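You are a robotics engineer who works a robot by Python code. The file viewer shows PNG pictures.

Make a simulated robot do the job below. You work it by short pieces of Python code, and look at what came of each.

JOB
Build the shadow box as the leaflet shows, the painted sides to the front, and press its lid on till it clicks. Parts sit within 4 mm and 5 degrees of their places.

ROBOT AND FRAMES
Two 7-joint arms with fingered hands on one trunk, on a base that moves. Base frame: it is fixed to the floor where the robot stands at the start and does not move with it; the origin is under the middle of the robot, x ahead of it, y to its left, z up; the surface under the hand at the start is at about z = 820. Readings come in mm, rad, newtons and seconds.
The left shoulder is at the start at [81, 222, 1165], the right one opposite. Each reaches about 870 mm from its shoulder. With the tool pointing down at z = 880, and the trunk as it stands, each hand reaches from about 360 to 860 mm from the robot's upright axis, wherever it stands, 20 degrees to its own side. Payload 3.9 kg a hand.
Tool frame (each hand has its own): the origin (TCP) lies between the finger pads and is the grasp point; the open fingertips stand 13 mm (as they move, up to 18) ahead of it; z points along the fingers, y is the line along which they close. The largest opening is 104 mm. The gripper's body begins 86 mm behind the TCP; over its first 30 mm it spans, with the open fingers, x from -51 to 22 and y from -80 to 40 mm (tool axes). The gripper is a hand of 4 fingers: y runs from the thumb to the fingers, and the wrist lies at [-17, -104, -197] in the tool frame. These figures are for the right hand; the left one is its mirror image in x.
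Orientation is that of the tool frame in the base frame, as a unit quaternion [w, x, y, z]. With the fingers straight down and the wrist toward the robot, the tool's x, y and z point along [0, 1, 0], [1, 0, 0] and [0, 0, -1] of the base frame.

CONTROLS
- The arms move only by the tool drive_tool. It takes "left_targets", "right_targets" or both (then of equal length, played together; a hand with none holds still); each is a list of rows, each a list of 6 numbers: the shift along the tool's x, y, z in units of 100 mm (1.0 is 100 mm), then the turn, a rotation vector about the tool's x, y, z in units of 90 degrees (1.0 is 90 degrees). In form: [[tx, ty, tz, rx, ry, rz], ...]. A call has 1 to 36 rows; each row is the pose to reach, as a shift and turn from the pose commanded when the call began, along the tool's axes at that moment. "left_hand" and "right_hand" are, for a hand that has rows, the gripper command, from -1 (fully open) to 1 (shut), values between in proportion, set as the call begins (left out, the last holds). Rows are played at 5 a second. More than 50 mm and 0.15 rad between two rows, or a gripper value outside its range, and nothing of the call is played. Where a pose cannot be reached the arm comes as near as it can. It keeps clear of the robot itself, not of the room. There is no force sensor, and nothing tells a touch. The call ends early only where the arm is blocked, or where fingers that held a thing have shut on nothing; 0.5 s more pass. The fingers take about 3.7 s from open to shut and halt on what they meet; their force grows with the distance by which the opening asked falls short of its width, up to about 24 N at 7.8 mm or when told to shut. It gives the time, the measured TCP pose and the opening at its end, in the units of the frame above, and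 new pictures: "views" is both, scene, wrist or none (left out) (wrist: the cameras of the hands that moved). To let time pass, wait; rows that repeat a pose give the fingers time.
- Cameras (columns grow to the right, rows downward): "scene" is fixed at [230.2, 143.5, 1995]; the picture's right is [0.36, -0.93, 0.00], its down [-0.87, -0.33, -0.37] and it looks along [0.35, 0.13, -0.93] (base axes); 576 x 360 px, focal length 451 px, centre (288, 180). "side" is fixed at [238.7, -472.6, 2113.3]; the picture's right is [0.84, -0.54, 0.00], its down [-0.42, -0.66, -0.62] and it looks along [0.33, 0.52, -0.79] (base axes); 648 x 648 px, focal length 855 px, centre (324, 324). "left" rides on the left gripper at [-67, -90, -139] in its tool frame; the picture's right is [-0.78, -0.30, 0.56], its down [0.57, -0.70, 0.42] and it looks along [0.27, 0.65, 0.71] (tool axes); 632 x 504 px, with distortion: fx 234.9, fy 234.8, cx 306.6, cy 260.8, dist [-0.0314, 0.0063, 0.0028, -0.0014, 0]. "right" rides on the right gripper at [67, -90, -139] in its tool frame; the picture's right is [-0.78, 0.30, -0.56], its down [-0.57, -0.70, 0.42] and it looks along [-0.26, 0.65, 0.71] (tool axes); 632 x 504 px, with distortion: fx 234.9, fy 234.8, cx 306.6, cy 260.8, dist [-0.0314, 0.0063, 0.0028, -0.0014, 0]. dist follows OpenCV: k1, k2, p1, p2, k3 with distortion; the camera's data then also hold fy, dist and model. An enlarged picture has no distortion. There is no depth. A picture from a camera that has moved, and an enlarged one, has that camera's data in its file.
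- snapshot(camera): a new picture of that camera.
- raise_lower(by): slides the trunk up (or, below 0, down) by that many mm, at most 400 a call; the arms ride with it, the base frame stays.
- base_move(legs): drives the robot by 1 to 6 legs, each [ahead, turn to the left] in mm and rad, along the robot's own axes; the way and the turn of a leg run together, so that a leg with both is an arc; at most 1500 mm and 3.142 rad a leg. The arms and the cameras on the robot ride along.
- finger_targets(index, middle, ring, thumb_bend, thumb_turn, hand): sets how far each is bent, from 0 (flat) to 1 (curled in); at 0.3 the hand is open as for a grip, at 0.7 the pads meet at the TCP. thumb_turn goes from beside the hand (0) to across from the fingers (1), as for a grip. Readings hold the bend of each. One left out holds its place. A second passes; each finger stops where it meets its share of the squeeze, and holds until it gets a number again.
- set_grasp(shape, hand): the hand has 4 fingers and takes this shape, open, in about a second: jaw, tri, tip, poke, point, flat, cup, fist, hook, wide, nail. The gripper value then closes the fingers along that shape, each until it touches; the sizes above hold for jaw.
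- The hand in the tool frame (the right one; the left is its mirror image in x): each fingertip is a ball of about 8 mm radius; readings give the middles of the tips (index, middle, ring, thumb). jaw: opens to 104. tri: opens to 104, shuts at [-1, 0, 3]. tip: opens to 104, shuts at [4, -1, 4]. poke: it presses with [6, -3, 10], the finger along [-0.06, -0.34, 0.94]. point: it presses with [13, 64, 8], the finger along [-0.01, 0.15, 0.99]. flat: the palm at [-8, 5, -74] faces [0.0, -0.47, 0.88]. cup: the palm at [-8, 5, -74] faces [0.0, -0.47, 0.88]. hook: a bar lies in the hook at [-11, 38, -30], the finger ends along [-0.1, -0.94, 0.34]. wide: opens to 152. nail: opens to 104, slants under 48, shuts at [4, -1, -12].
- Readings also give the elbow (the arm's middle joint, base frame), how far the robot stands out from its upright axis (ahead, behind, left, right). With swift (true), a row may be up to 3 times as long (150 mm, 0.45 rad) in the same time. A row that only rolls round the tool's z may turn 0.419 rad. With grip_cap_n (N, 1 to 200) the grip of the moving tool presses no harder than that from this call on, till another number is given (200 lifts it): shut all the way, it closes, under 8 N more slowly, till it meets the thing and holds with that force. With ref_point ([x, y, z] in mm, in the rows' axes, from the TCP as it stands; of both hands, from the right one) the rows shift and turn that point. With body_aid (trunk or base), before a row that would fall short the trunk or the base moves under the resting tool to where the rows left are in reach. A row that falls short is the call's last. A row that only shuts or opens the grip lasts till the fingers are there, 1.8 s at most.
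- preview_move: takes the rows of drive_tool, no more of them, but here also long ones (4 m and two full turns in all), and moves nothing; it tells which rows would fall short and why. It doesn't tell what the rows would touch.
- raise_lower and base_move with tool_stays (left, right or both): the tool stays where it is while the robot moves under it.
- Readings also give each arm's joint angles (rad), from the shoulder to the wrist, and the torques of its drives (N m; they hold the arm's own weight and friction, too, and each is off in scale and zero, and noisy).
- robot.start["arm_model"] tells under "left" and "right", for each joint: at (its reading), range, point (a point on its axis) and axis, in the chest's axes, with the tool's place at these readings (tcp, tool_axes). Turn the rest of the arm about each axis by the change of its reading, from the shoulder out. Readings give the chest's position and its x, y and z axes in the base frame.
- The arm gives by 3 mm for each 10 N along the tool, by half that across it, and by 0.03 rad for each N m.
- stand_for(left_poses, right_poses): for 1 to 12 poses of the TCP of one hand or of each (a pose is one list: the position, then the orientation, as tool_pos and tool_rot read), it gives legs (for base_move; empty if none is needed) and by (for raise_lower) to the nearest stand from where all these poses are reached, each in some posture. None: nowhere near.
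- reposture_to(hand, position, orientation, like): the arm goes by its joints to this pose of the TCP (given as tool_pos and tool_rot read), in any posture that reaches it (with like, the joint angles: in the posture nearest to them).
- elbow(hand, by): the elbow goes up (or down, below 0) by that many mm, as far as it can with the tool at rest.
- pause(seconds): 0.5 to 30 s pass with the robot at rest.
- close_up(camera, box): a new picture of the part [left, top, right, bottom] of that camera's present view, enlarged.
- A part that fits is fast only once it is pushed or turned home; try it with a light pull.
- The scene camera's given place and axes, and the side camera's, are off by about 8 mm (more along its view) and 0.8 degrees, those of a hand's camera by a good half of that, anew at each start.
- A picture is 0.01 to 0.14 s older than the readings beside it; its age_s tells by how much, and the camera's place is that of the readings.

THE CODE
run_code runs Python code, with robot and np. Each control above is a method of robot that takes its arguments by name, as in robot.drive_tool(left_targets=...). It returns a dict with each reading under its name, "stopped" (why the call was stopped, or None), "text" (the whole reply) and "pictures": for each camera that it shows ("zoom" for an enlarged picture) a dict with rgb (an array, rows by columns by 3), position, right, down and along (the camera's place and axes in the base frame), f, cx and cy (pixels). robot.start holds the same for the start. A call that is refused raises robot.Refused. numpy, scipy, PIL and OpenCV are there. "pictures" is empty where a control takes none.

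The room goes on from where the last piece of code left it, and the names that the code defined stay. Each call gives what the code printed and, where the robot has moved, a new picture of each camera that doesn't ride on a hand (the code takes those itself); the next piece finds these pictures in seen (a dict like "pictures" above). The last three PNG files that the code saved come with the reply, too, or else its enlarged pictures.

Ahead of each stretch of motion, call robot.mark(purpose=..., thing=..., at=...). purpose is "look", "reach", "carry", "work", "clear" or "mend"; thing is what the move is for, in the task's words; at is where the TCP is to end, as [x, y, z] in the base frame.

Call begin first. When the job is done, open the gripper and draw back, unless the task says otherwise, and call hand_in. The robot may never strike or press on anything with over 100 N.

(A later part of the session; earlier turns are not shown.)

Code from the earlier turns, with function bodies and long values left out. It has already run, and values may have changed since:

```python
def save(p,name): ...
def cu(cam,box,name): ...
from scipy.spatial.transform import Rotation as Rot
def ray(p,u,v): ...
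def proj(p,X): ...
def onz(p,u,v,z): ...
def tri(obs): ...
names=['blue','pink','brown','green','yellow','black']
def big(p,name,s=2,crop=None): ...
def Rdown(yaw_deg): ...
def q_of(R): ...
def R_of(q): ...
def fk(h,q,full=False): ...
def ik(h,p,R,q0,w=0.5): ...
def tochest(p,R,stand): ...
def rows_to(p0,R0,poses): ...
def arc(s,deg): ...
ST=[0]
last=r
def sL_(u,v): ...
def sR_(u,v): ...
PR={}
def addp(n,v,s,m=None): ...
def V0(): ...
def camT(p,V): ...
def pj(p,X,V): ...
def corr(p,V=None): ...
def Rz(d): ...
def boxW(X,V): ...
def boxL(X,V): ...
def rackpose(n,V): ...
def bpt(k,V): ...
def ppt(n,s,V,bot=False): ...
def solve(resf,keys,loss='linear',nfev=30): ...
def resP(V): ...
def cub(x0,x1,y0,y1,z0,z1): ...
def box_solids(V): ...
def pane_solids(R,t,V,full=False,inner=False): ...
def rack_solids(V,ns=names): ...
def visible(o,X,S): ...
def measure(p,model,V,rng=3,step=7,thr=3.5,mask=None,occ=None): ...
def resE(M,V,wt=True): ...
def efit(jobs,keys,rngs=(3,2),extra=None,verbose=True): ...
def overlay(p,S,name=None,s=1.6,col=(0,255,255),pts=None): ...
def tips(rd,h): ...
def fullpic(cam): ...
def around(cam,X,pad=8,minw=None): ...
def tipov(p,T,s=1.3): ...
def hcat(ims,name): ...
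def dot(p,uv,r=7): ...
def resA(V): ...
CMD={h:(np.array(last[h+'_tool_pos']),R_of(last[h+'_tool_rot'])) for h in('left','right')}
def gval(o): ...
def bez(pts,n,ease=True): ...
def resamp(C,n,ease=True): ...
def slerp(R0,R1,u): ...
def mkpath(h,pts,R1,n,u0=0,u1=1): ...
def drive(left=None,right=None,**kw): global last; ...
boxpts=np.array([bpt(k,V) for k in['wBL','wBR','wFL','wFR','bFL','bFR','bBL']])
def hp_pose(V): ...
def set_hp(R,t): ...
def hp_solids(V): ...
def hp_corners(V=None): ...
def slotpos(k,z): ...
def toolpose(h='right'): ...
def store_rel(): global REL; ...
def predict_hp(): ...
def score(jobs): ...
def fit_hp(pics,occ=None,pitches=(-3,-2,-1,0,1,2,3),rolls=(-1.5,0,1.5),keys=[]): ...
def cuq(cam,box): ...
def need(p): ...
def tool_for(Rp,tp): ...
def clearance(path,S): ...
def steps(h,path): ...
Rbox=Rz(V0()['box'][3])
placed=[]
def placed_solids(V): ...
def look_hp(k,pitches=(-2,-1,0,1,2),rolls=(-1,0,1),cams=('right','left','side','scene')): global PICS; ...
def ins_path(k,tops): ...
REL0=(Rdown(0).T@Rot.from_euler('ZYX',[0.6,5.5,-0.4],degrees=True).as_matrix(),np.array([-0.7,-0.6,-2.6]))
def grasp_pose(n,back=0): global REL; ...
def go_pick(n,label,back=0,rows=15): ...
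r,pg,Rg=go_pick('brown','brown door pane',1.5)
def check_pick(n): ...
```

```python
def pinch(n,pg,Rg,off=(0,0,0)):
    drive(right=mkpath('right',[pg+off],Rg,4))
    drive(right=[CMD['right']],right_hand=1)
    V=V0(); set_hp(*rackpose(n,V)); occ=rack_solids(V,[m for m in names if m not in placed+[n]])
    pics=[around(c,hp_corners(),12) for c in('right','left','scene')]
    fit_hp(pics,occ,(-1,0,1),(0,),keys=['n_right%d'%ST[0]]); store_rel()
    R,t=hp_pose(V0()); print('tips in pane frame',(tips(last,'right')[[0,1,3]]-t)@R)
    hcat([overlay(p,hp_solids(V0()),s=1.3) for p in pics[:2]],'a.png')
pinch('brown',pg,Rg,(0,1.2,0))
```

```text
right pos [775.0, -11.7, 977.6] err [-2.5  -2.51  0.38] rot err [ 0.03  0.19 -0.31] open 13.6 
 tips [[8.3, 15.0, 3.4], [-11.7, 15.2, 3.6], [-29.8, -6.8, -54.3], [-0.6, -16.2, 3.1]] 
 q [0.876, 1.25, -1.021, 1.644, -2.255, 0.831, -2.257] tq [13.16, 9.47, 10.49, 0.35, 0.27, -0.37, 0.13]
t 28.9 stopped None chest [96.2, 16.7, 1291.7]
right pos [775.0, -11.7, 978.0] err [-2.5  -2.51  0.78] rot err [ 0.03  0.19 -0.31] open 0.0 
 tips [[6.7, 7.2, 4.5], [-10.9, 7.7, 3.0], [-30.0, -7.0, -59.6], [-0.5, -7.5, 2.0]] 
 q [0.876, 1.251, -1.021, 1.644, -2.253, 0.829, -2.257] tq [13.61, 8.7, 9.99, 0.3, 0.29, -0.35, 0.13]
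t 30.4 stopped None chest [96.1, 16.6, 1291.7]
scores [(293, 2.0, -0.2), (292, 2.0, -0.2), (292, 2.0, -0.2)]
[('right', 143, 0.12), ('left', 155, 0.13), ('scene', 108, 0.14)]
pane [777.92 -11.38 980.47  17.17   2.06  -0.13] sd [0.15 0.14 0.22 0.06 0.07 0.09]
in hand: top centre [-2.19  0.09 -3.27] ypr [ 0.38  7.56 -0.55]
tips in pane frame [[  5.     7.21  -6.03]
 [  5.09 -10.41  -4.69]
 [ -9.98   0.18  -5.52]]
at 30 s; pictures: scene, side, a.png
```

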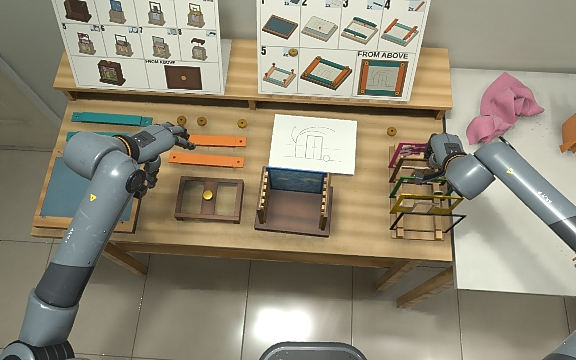

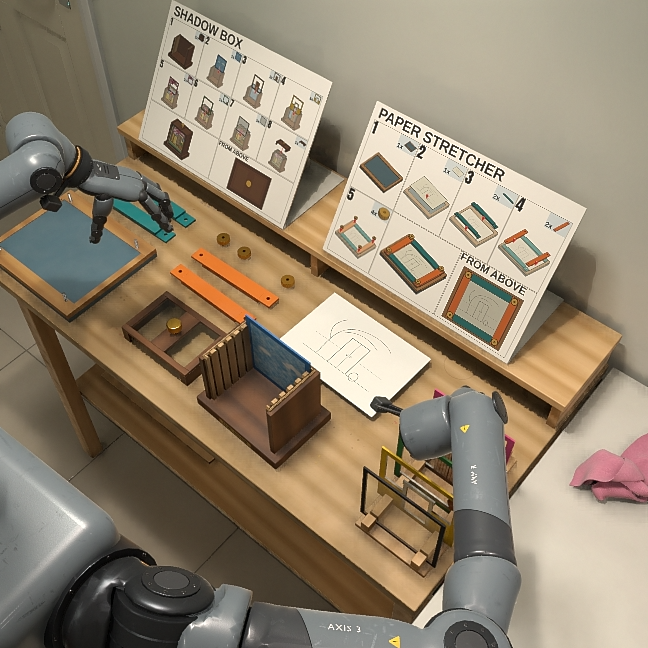

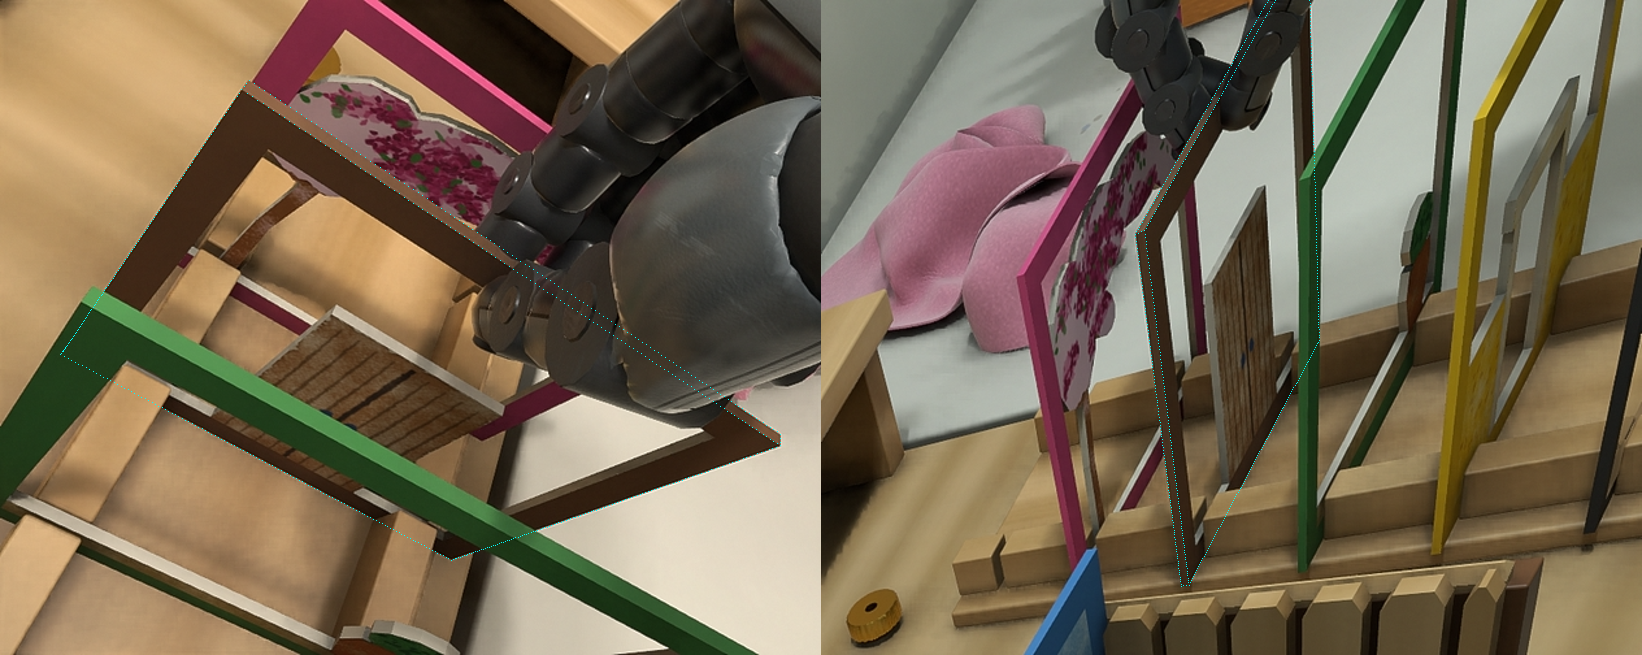

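```python
from scipy.interpolate import BSpline
def bsp(pts,n):
    pts=np.array(pts,float); k=2 if len(pts)>2 else 1; m=len(pts); kn=np.r_[[0]*k,np.linspace(0,1,m-k+1),[1]*k]
    return resamp(BSpline(kn,pts,k)(np.linspace(0,1,600)),n)
def mkspline(h,pts,R1,n,u0=0,u1=1):
    p0,R0=CMD[h]; X,u=bsp([p0]+list(pts),n); return [(x,slerp(R0,R1,np.clip((t-u0)/(u1-u0),0,1))) for x,t in zip(X,u)]
def carry(n,k,label,pitch=5.5,rows=25,lean=0):
    global REL
    e=Rot.from_matrix(Rdown(0)@REL[0]).as_euler('ZYX',degrees=True); e[1]=pitch
    REL=(Rdown(0).T@Rot.from_euler('ZYX',e,degrees=True).as_matrix(),REL[1])
    pt,Rt=tool_for(Rbox,slotpos(k,1134)); p0=CMD['right'][0]; d=-Rz(17.4)[:,0]*lean; top=1178
    path=mkspline('right',[p0+d+[0,0,40],p0+d+[0,0,110],[p0[0]+d[0],p0[1]+d[1],top],[pt[0],pt[1],top],pt+[0,0,15],pt],Rt,rows,.35,.85)
    V=V0(); cl=clearance(path,rack_solids(V,[m for m in names if m not in placed+[n]])+box_solids(V)+placed_solids(V))
    print('clear',np.round(cl),'max step',steps('right',path).max())
    pv=robot.preview_move(right_targets=rows_to(*CMD['right'],path+ins_path(k,[1100,1050,1003])))['text']; print(pv[:300])
    assert cl.min()>10 and pv.startswith('every row')
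    robot.mark(purpose='carry',thing=label,at=list(slotpos(k,1001)))
    drive(right=path)
    look_hp(k,(-4,-3,-2,-1,0,1,2,3,4))
carry('brown',1,'brown door pane',lean=0)
```

```text
clear [38. 38. 38. 39. 39. 39. 40. 41. 41. 45. 43. 48. 51. 39. 39. 38. 38. 37. 35. 32. 25. 16. 16. 15. 13.] max step 34.13234364269045
every row is in reach
right fingertips at the last pose, as now bent (base frame): [[618.0, 292.0, 997.0], [622.0, 274.0, 998.0], [607.0, 251.0, 1059.0], [606.0, 282.0, 998.0]]
right pos [612.7, 283.8, 1129.9] err [ 0.4  -0.64 -0.86] rot err [ 0.09  0.29 -0.27] open 0.0 
 tips [[6.7, 7.2, 4.5], [-10.9, 7.7, 3.0], [-30.4, -3.8, -63.9], [-0.5, -7.5, 2.0]] 
 q [1.456, 0.548, -1.098, 1.574, -2.325, 1.56, -1.791] tq [15.15, 5.2, 9.75, -0.47, -0.2, -0.14, 0.04]
t 35.9 stopped None chest [96.2, 17.5, 1292.4]
[('right', 238, 0.3)]
[('right', 261, 0.33), ('left', 290, 0.15), ('side', 457, 0.1), ('scene', 315, 0.33)]
cam noise [ 1.25  0.97  0.06 -0.02  0.02  0.01]
scores [(313, 1.5, -0.6), (312, 1.5, -0.6), (312, 1.5, -0.6), (311, 1.5, -0.6), (309, 1.5, -0.6), (306, 1.5, -0.5)]
[('right', 80, 0.87), ('left', 143, 0.18), ('side', 98, 0.33), ('scene', 77, 0.17)]
pane [ 613.35  282.82 1132.78   13.92    1.47   -0.56] sd [0.12 0.13 0.15 0.05 0.05 0.09]
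in hand: top centre [-1.8   0.81 -1.98] ypr [-0.4   6.97 -1.19]
corners in slot frame (TL,TR,BL,BR)
 [[  1.82  75.11 166.44]
 [ -0.12 -74.32 167.91]
 [ -2.04  73.7   17.46]
 [ -3.98 -75.74  18.93]]
at 36 s; pictures: scene, side, a.png, b.png
```

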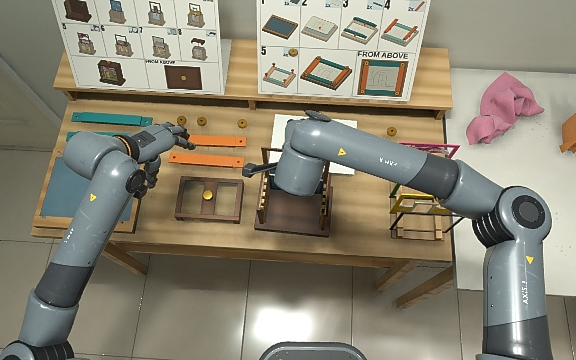

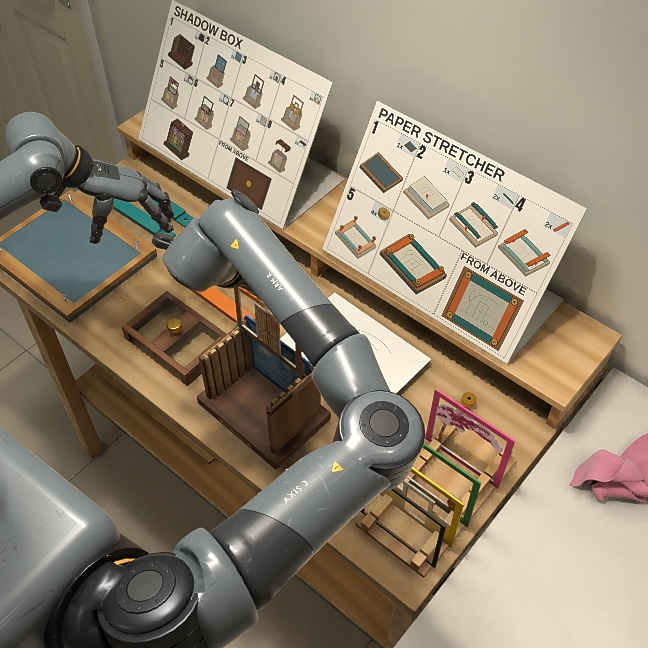

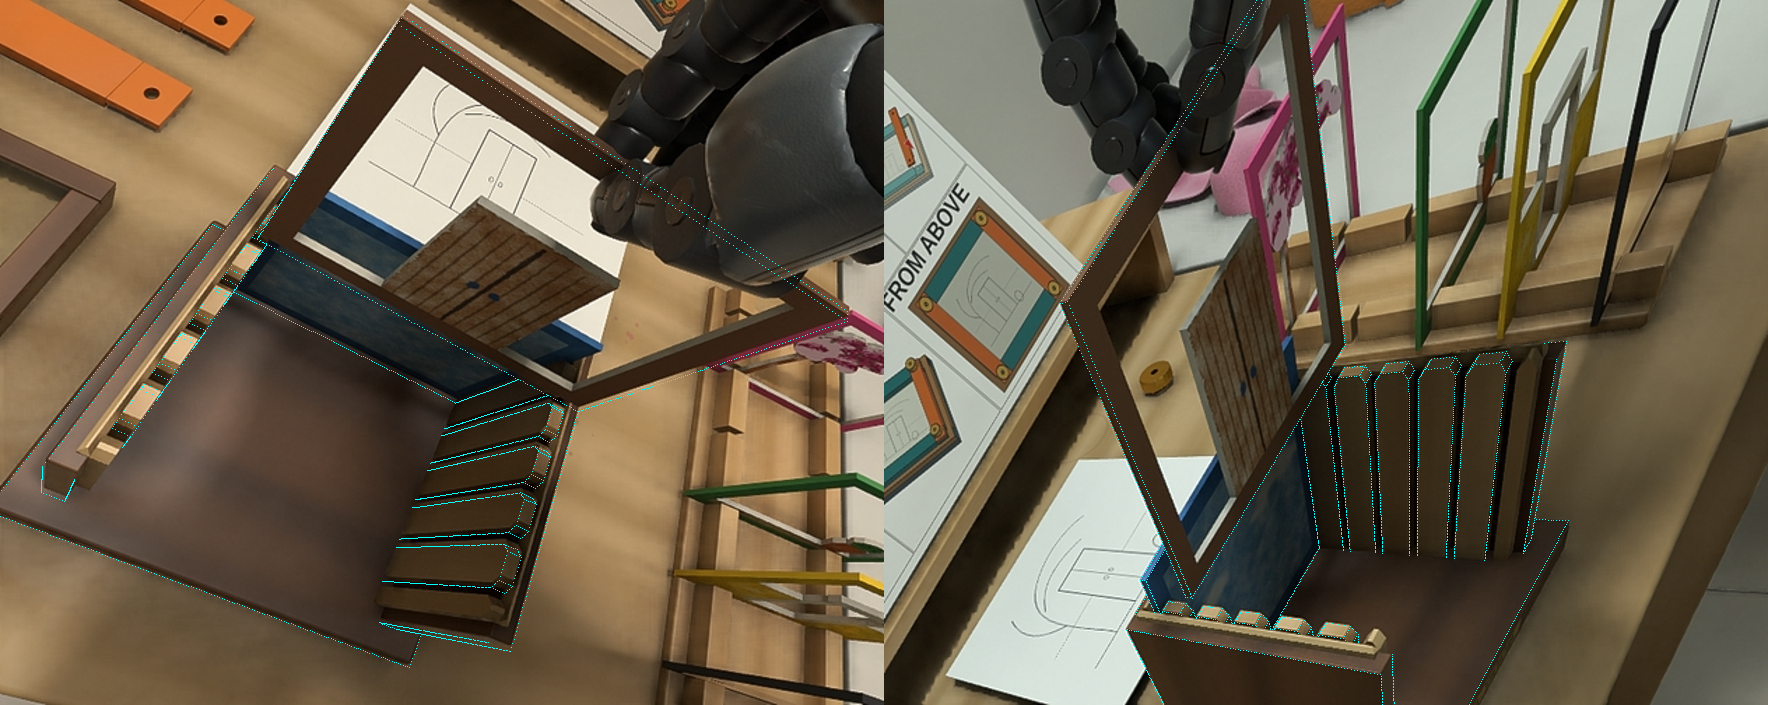

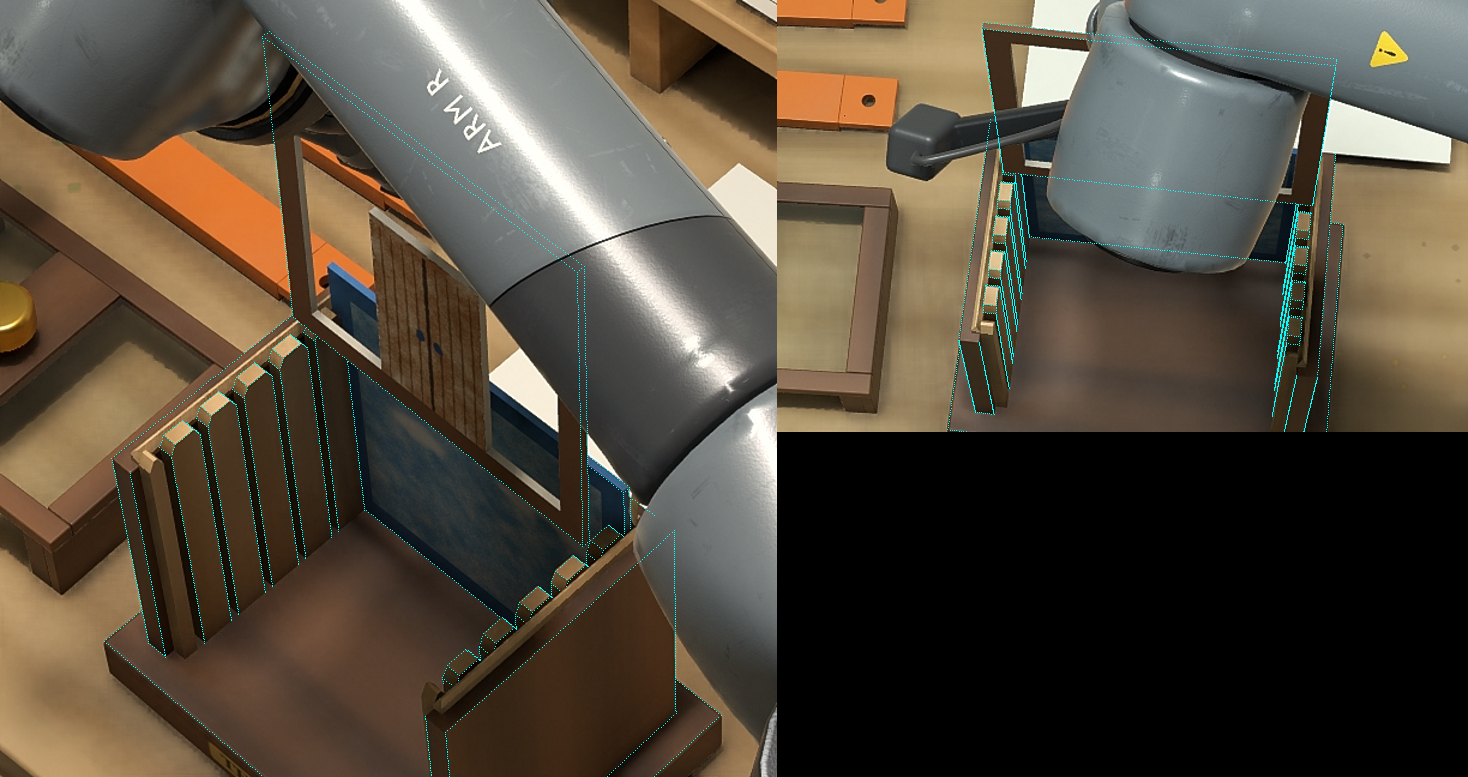

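```python
def refit(k,pitches,rolls):
    V=V0(); nk='n_right%d'%ST[0]; PR[nk][2]=np.array([1.2,1.2,1.2,.12,.12,.12])
    occb=box_solids(V)+placed_solids(V)
    fit_hp(PICS[1:],occb,pitches,rolls); V=V0(); occ=hp_solids(V)+placed_solids(V)
    print('3 cams',(boxL(hp_corners(),V)-[(2.5-k)*V['bd'][7],0,0])[2:].ravel())
    jr=[(PICS[0],box_solids,dict(occ=occ)),(PICS[0],hp_solids,dict(occ=occb))]; best=[]
    for a,b in[(0,0),(1.5,0),(-1.5,0),(0,1.5),(0,-1.5)]:
        PR[nk][0]=np.array([a,b,0,0,0,0.]); efit(jr,[nk],(5,3,2),verbose=False); best.append((score(jr),PR[nk][0].copy()))
    PR[nk][0]=max(best,key=lambda b:b[0])[1]
    efit(jr+[(p,hp_solids,dict(occ=occb)) for p in PICS[1:]]+[(p,box_solids,dict(occ=occ)) for p in PICS[1:]],['hp',nk],(3,2,1.5))
    print('cam noise',PR[nk][0],'pane',PR['hp'][0]); store_rel(); V=V0()
    print('corners in slot frame (TL,TR,BL,BR)\n',boxL(hp_corners(),V)-[(2.5-k)*V['bd'][7],0,0])
    S=hp_solids(V)+box_solids(V)+placed_solids(V)
    hcat([overlay(p,S,s=1.3) for p in PICS[:2]],'a.png')
def look_hp(k,pitches=(-2,-1,0,1,2),rolls=(-1,0,1)):
    global PICS
    predict_hp(); X=np.r_[hp_corners(),boxpts[:4]]
    PICS=[around(c,X,8) for c in('right','left','side','scene')]
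    refit(k,pitches,rolls)
refit(1,(0,),(0,))
```

```text
scores [(278, 1.5, -0.5)]
[('left', 145, 0.17), ('side', 99, 0.24), ('scene', 76, 0.38)]
pane [ 613.52  282.7  1132.79   13.9     1.54   -0.53] sd [0.13 0.17 0.15 0.06 0.05 0.11]
3 cams [ -2.05  73.64  17.52  -4.04 -75.8   18.89]
[('right', 319, 0.25), ('right', 158, 0.14), ('left', 145, 0.14), ('side', 100, 0.23), ('scene', 76, 0.43), ('left', 290, 0.15), ('side', 453, 0.1), ('scene', 314, 0.32)]
cam noise [ 1.23  2.36 -0.42 -0.03 -0.12 -0.01] pane [ 613.57  282.68 1132.81   13.9     1.57   -0.48]
in hand: top centre [-1.99  1.   -1.99] ypr [-0.41  7.06 -1.11]
corners in slot frame (TL,TR,BL,BR)
 [[  2.02  74.93 166.58]
 [  0.04 -74.51 167.83]
 [ -2.08  73.73  17.61]
 [ -4.06 -75.71  18.86]]
at 36 s; pictures: a.png
```

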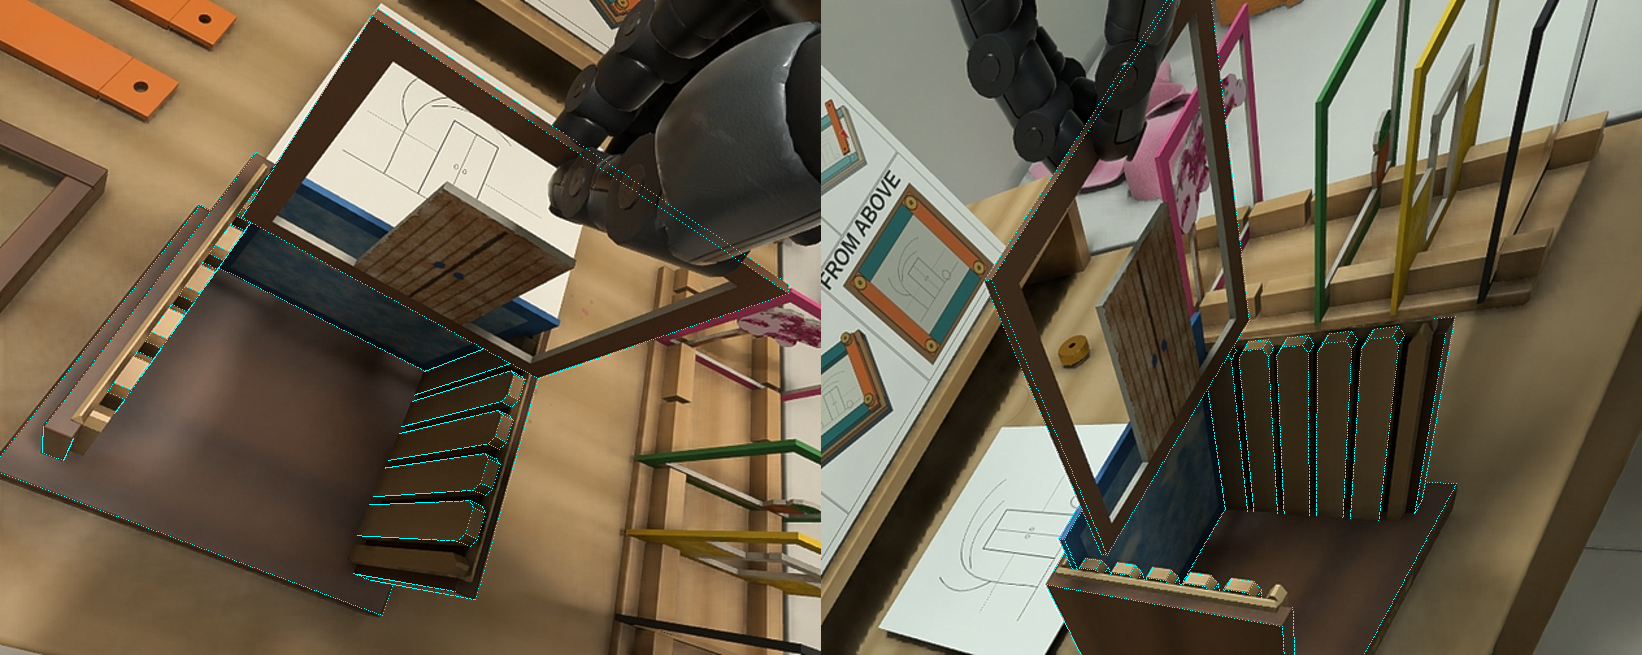

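```python
r=drive(right=ins_path(1,[1131,1128,1125,1121,1117,1112,1105,1097,1091]))
look_hp(1,(0,),(0,))
```

```text
right pos [611.0, 284.4, 1089.4] err [-0.38  0.41  0.46] rot err [-0.06  0.22 -0.04] open 0.0 
 tips [[6.7, 7.2, 4.5], [-10.9, 7.7, 3.0], [-30.4, -3.8, -63.9], [-0.5, -7.5, 2.0]] 
 q [1.408, 0.545, -1.162, 1.607, -2.398, 1.501, -1.735] tq [14.77, 4.75, 9.91, -0.1, -0.45, -0.2, 0.08]
t 38.0 stopped None chest [96.4, 17.6, 1292.4]
scores [(235, -0.2, -0.2)]
[('left', 131, 0.13), ('side', 85, 0.14), ('scene', 56, 0.25)]
pane [ 611.81  281.76 1091.85   14.72   -0.16   -0.23] sd [0.13 0.19 0.17 0.06 0.05 0.13]
3 cams [ -0.55  73.9  -23.09  -0.43 -75.55 -22.5 ]
[('right', 423, 0.34), ('right', 144, 0.15), ('left', 131, 0.13), ('side', 80, 0.19), ('scene', 56, 0.17), ('left', 326, 0.16), ('side', 473, 0.12), ('scene', 321, 0.35)]
cam noise [ 0.41  0.47 -0.45 -0.1  -0.04 -0.12] pane [ 611.83  281.85 1091.83   14.76   -0.14   -0.27]
in hand: top centre [-2.13  0.24 -2.93] ypr [-0.32  6.93 -1.37]
corners in slot frame (TL,TR,BL,BR)
 [[ -0.98  74.57 125.87]
 [ -0.76 -74.89 126.57]
 [ -0.62  73.87 -23.16]
 [ -0.4  -75.58 -22.46]]
at 38 s; pictures: scene, side, a.png
```

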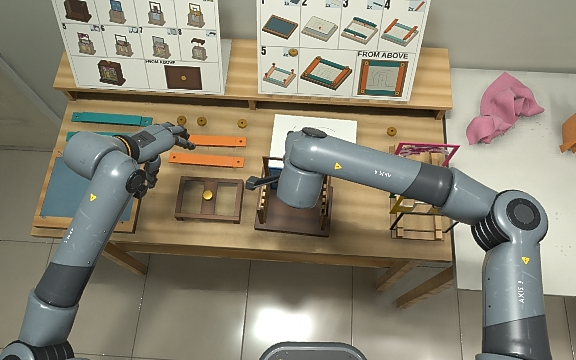

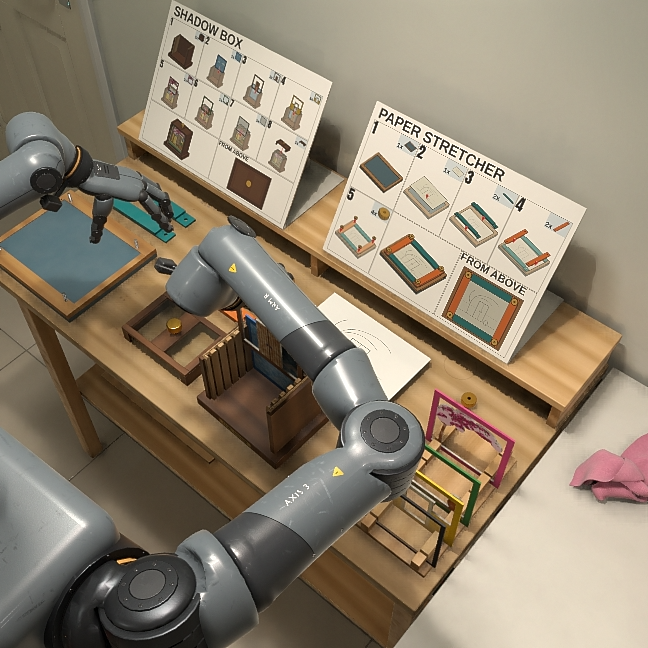

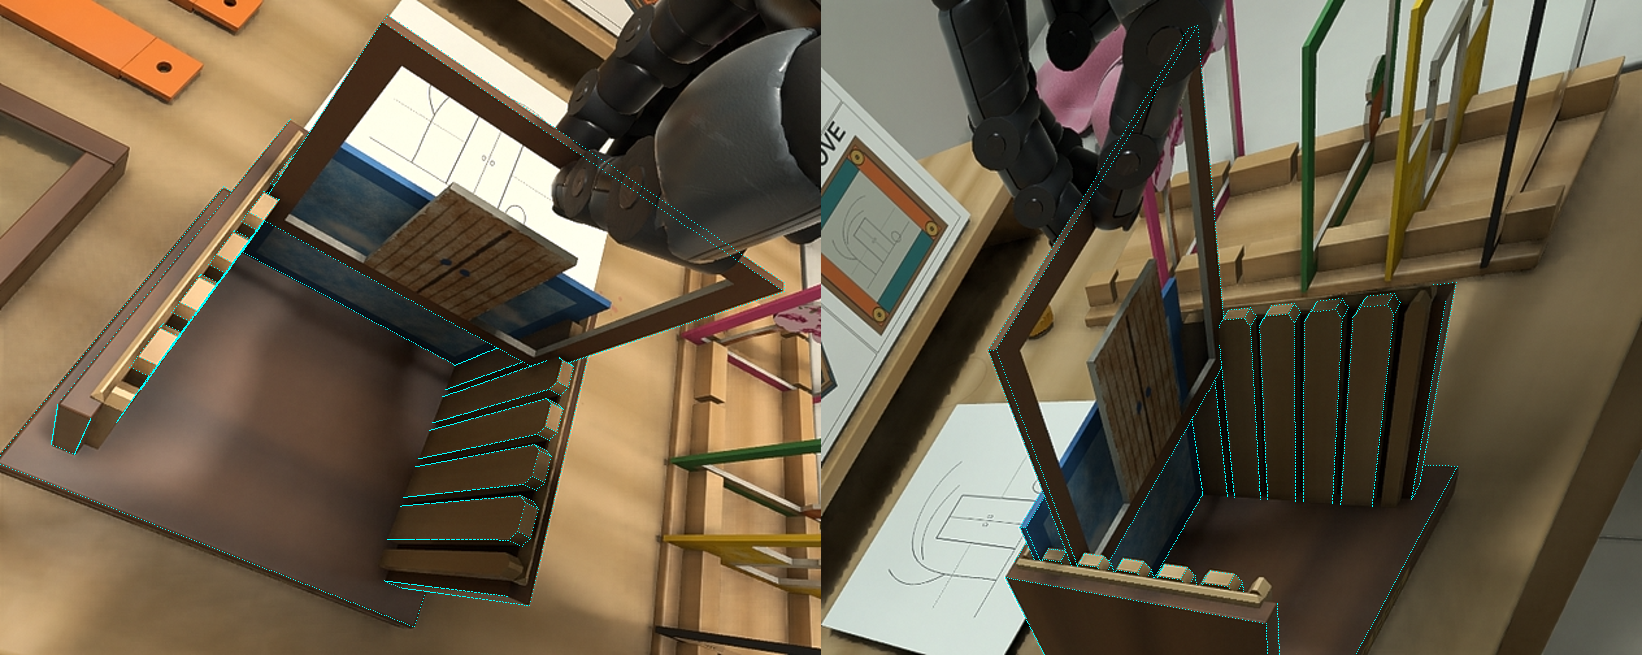

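```python
r=drive(right=ins_path(1,[1087,1078,1066,1052,1038,1026,1016,1009,1005,1003.5]))
look_hp(1,(0,),(0,))
T=tips(last,'right')[[0,1,3]]
print(boxL(T,V0())-[27,0,27.7],last['right_bend'])
hcat([overlay(around('left',T,10),[],s=1.3),overlay(around('right',T,25),[],s=1.3)],'b.png')
```

```text
right pos [611.9, 282.5, 1001.6] err [-0.27 -1.87  0.98] rot err [ 0.02  0.22 -0.  ] open 0.0 
 tips [[6.7, 7.2, 4.5], [-10.9, 7.7, 3.0], [-30.4, -3.8, -63.9], [-0.5, -7.5, 2.0]] 
 q [1.295, 0.496, -1.262, 1.56, -2.527, 1.389, -1.658] tq [15.0, 4.84, 9.45, 0.8, -0.37, 0.07, 0.08]
t 40.3 stopped None chest [97.4, 17.3, 1292.9]
scores [(98, 0.1, 0.6)]
[('left', 88, 0.5), ('side', 53, 0.6), ('scene', 46, 0.62)]
pane [ 613.66  281.56 1003.45   15.67    0.1     0.63] sd [0.2  0.22 0.35 0.09 0.06 0.2 ]
3 cams [  -0.76   75.43 -110.37    1.83  -73.99 -112.  ]
[('right', 494, 0.27), ('right', 101, 0.13), ('left', 82, 0.21), ('side', 51, 0.42), ('scene', 42, 0.43), ('left', 474, 0.22), ('side', 387, 0.12), ('scene', 282, 0.34)]
cam noise [ 1.18  0.82 -0.67 -0.02 -0.22 -0.03] pane [ 613.26  281.25 1003.41   15.33   -0.06    1.01]
in hand: top centre [-3.24  0.59 -2.82] ypr [ 0.34  6.89 -0.28]
corners in slot frame (TL,TR,BL,BR)
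 [[  -0.49   73.61   39.11]
 [   1.23  -75.82   36.48]
 [  -0.38   76.23 -109.89]
 [   1.34  -73.19 -112.53]]
[[  6.94   7.28   4.83]
 [  7.36 -10.35   5.94]
 [ -7.91  -0.02   5.41]] [0.7, 0.7, 1.0, 0.71, 1.0]
at 40 s; pictures: scene, side, a.png, b.png
```

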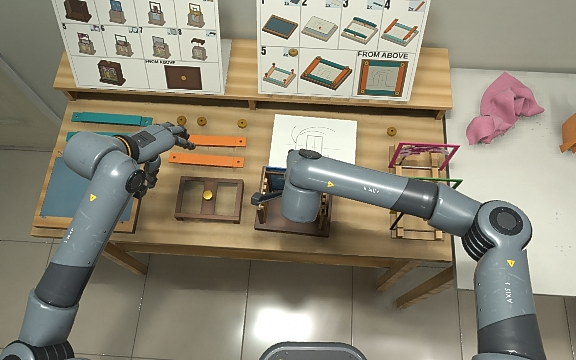

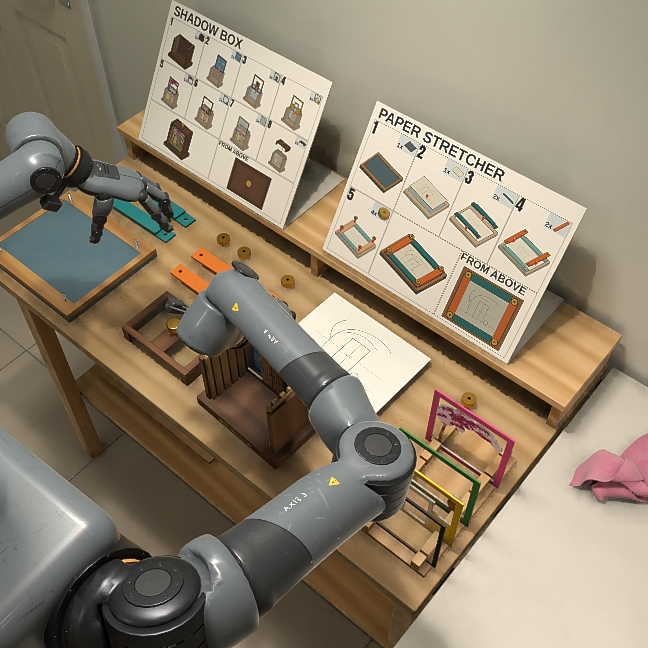

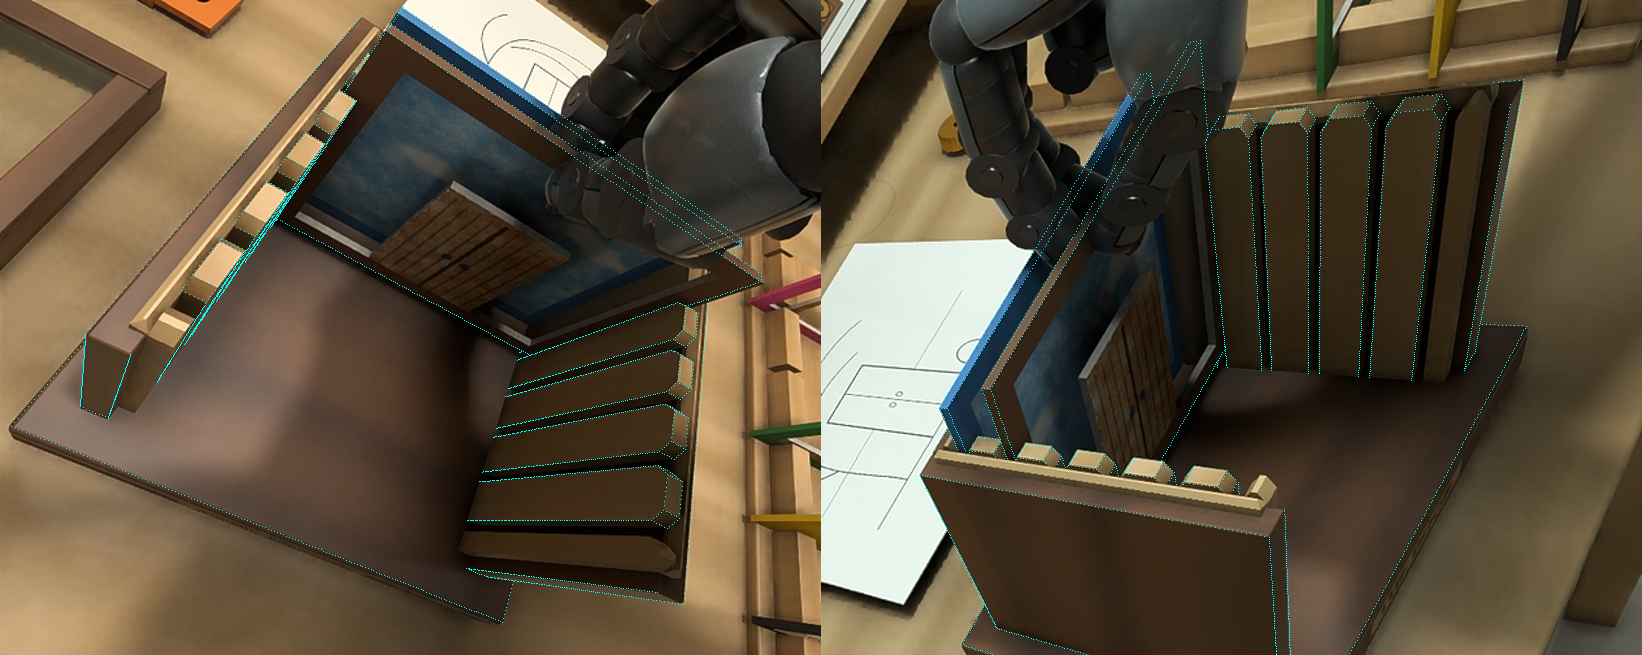

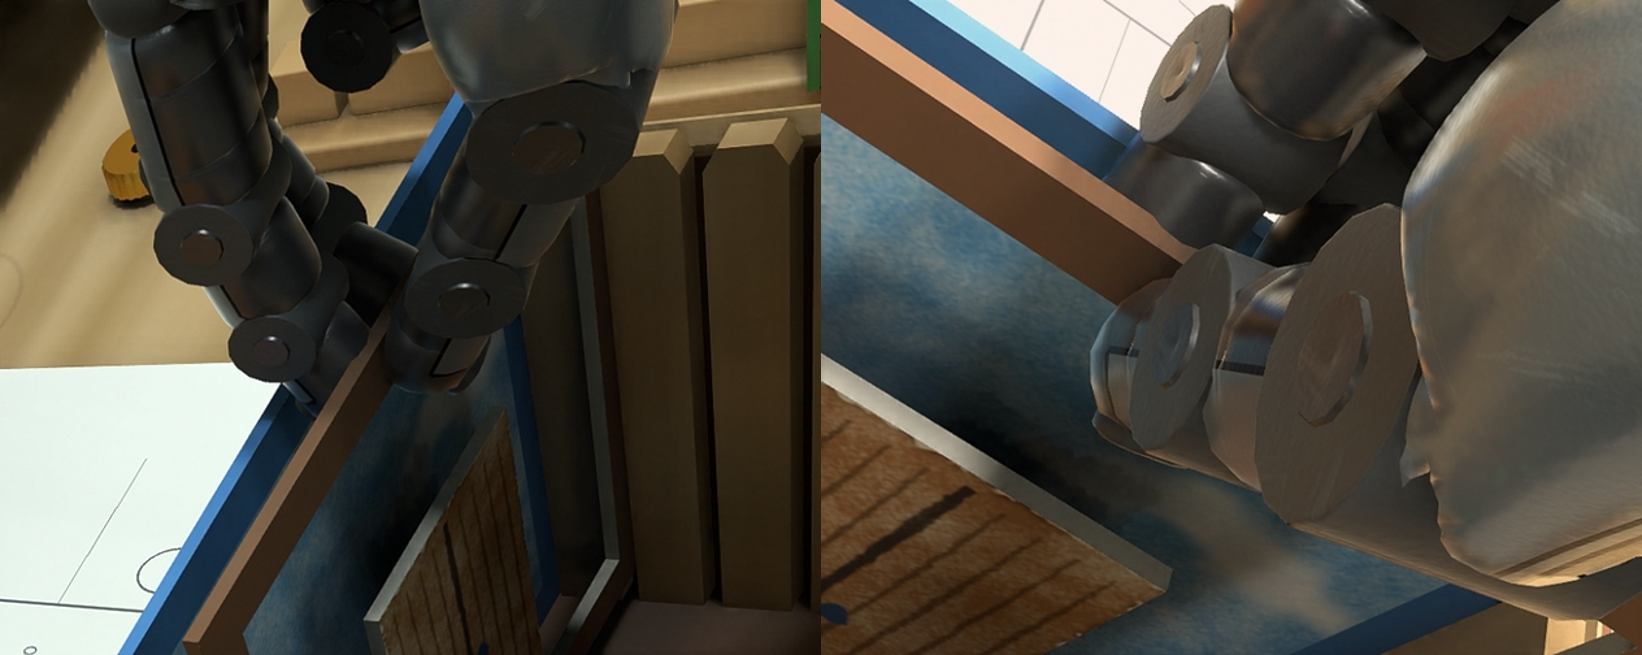

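```python
def release(k,label):
    global last
    robot.mark(purpose='clear',thing=label,at=list(CMD['right'][0]+[0,0,40]))
    r=robot.finger_targets(thumb_bend=0.64,hand='right'); last=r; ST[0]+=1
    print(r['time'],r['stopped'],r['right_bend'],r['right_fingertips'],r['right_tool_pos'])
release(1,'brown door pane'); placed.append('brown')
def show_box(cams=('right','left'),name='a.png'):
    V=V0(); S=box_solids(V)+placed_solids(V); X=np.r_[boxpts,boxpts[:4]+[0,0,30]]
    hcat([overlay(around(c,X,5),S,s=1.3) for c in cams],name)
show_box()
```

```text
41.5 None [0.7, 0.7, 1.0, 0.67, 1.0] [[6.9, 8.4, 3.9], [-10.5, 8.0, 3.1], [-30.4, -3.8, -63.9], [-2.4, -16.7, 2.5]] [612.4, 282.6, 1001.3]
at 41 s; pictures: scene, side, a.png
```

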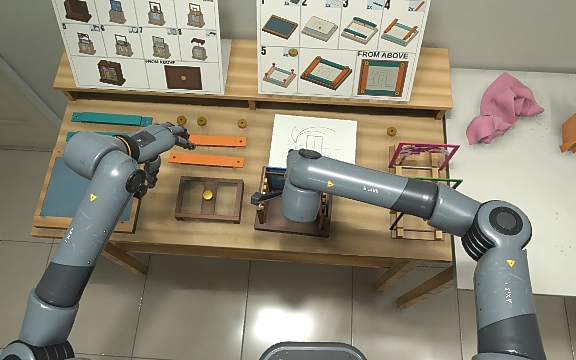

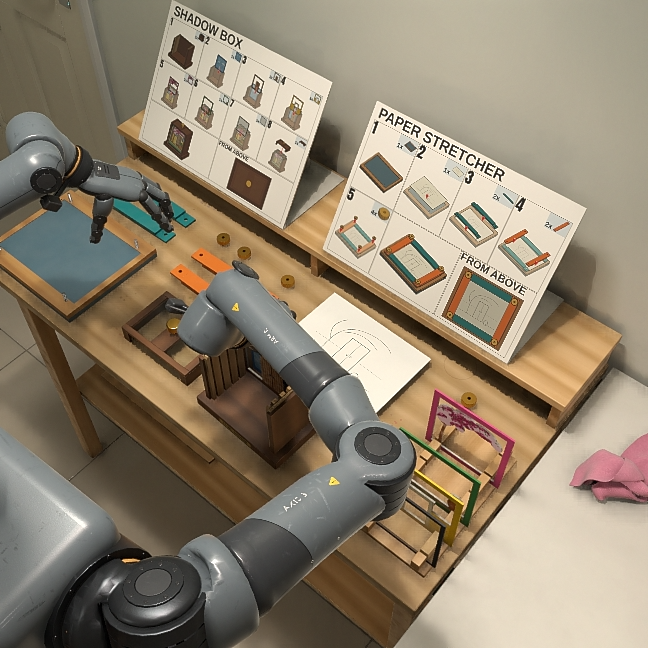

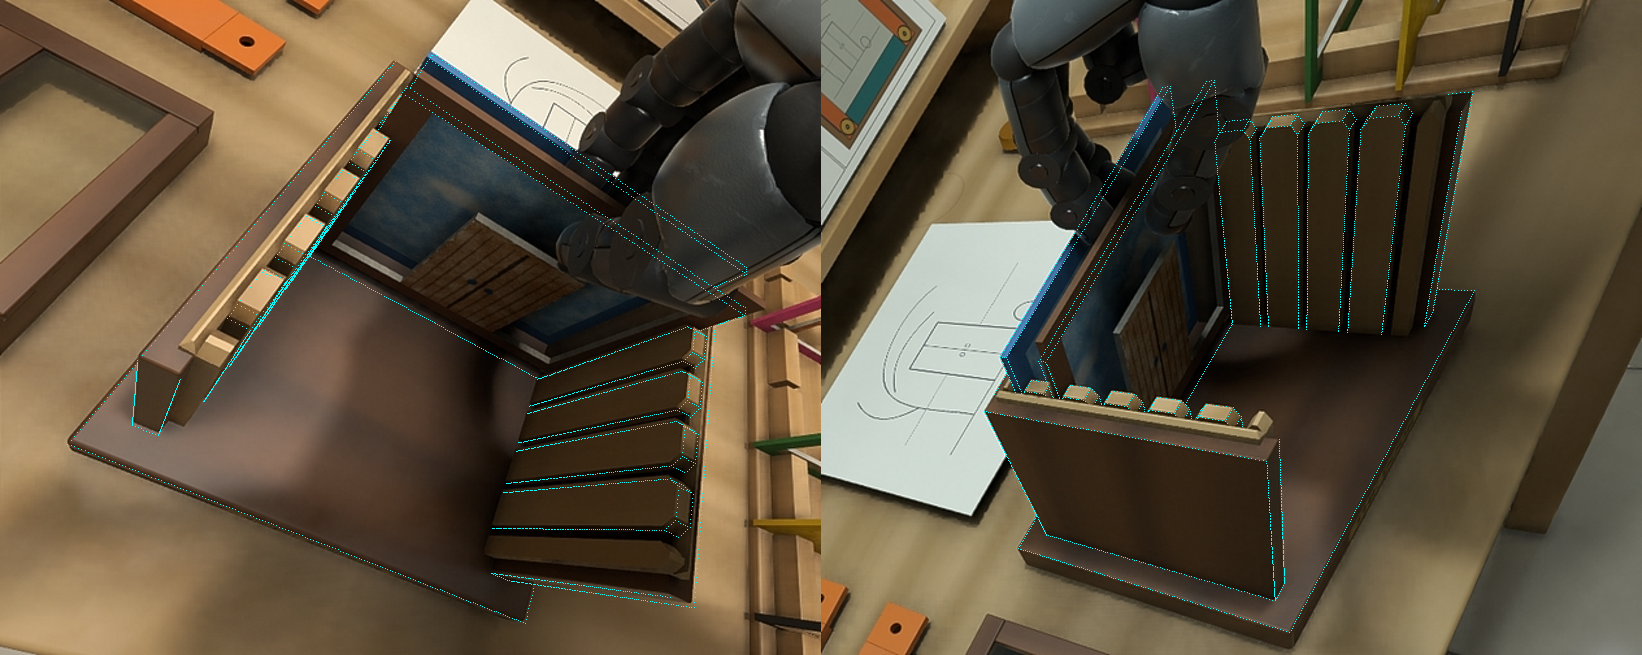

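```python
p0,R0=CMD['right']
r=drive(right=[(p0+Rbox@[2,0,1.5],R0),(p0+Rbox@[3.5,0,5],R0)])
show_box()
```

```text
right pos [615.9, 283.0, 1007.2] err [ 0.34 -2.26  1.58] rot err [ 0.02  0.22 -0.  ] open 9.4 
 tips [[6.6, 6.6, 4.5], [-10.7, 7.1, 2.7], [-30.4, -3.8, -63.9], [-2.4, -16.7, 2.5]] 
 q [1.304, 0.497, -1.255, 1.55, -2.517, 1.388, -1.67] tq [15.69, 3.47, 9.9, 0.66, -0.17, -0.09, 0.1]
t 42.2 stopped None chest [97.4, 17.1, 1292.9]
at 42 s; pictures: scene, side, a.png
```

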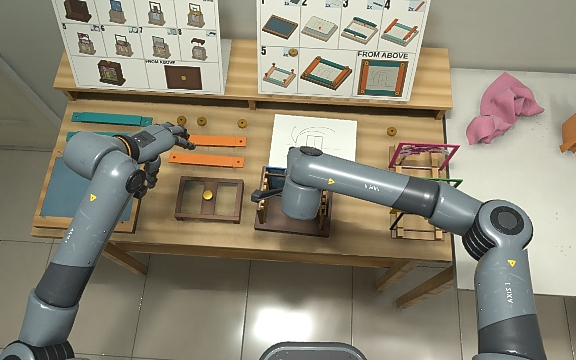

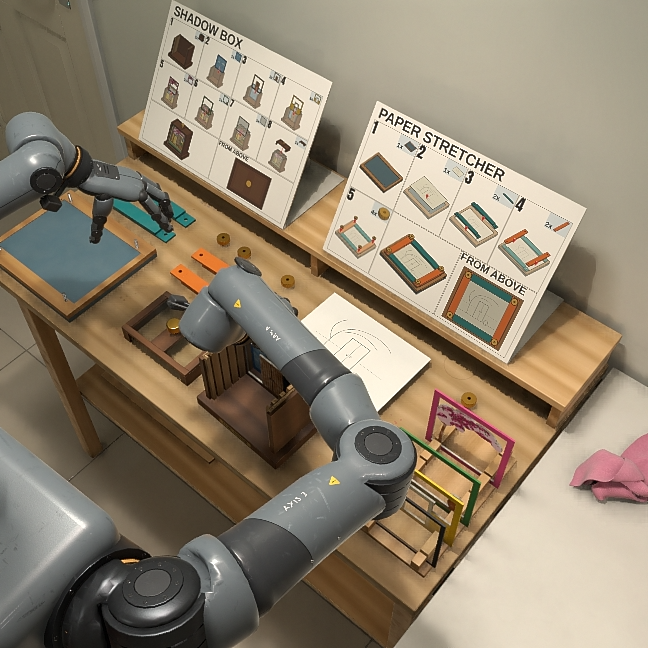

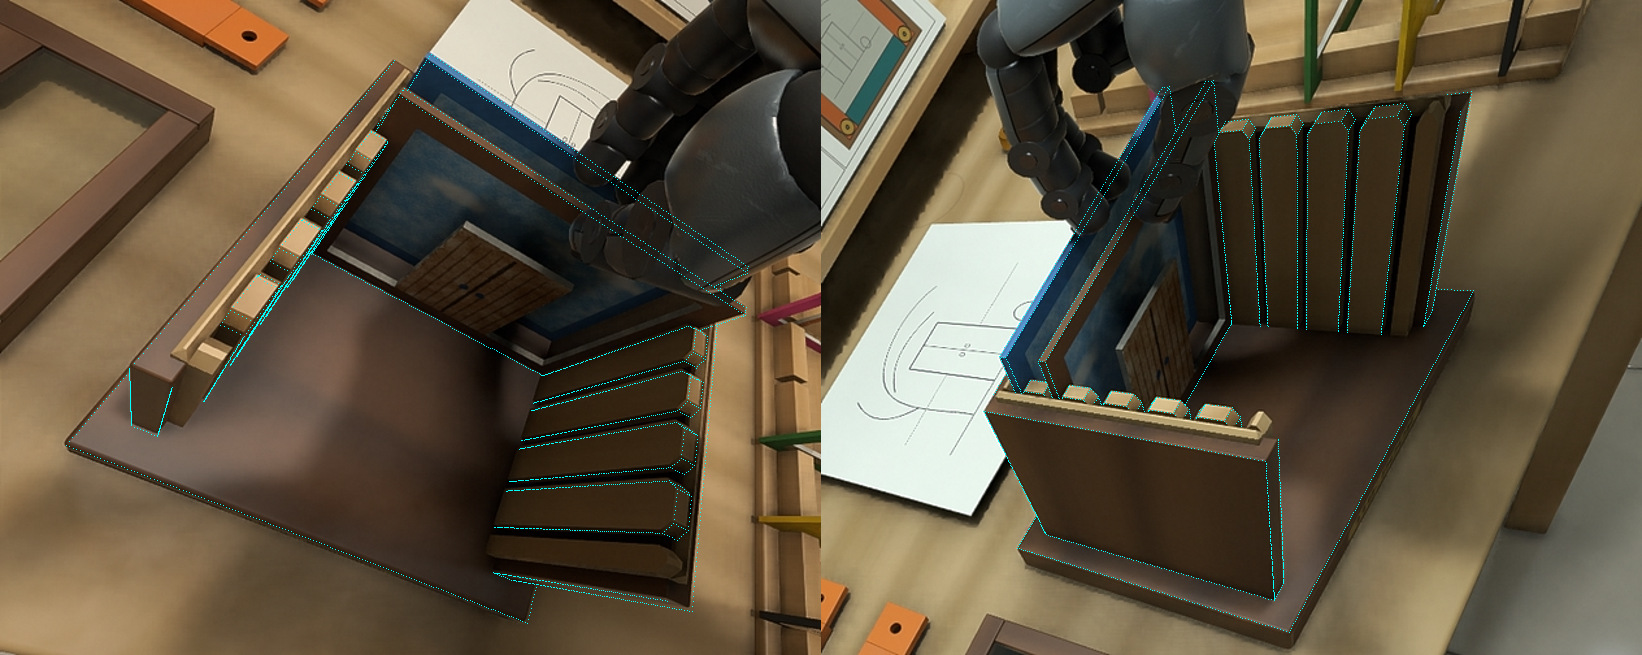

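```python
REL0=(Rdown(0).T@Rot.from_euler('ZYX',[0.2,6.0,-0.7],degrees=True).as_matrix(),np.array([-1.8,-0.8,-2.8]))
def go_pick(n,label,back=0,rows=15):
    pg,Rg=grasp_pose(n,back); p0=CMD['right'][0]
    top=1064
    path=mkpath('right',[[p0[0],p0[1],top-15],[p0[0],p0[1],top],[pg[0],pg[1],top],[pg[0],pg[1],top-20],pg+[0,0,24]],Rg,rows,.15,.85)
    pv=robot.preview_move(right_targets=rows_to(*CMD['right'],path+[(pg,Rg),(pg+[0,0,100],Rg),(pg+[0,0,200],Rg)]))['text']; print(pv[:300],steps('right',path).max())
    assert pv.startswith('every row')
    robot.mark(purpose='reach',thing=label,at=list(pg))
    return drive(right=path,right_hand=gval(15)),pg,Rg
r,pg,Rg=go_pick('yellow','yellow wall pane')
check_pick('yellow')
```

```text
every row is in reach
right fingertips at the last pose, as now bent (base frame): [[692.0, -30.0, 1175.0], [697.0, -47.0, 1176.0], [686.0, -71.0, 1241.0], [673.0, -45.0, 1173.0]] 39.66407522935666
right pos [686.3, -38.8, 1001.2] err [-1.34 -1.45  0.13] rot err [-0.05 -0.1  -0.14] open 13.9 
 tips [[8.6, 15.9, 3.8], [-11.0, 14.7, 4.5], [-29.9, -8.0, -53.0], [-0.4, -15.7, 3.1]] 
 q [0.974, 1.546, -1.194, 2.054, -2.309, 0.827, -1.974] tq [10.54, 8.1, 9.15, -0.4, 0.05, -0.19, 0.06]
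t 45.7 stopped None chest [97.4, 17.0, 1293.4]
tips in pane frame [[ 15.64   9.37  19.46]
 [ 14.41 -10.21  18.41]
 [-15.91   0.59  16.7 ]]
at 46 s; pictures: scene, side, a.png, b.png
```

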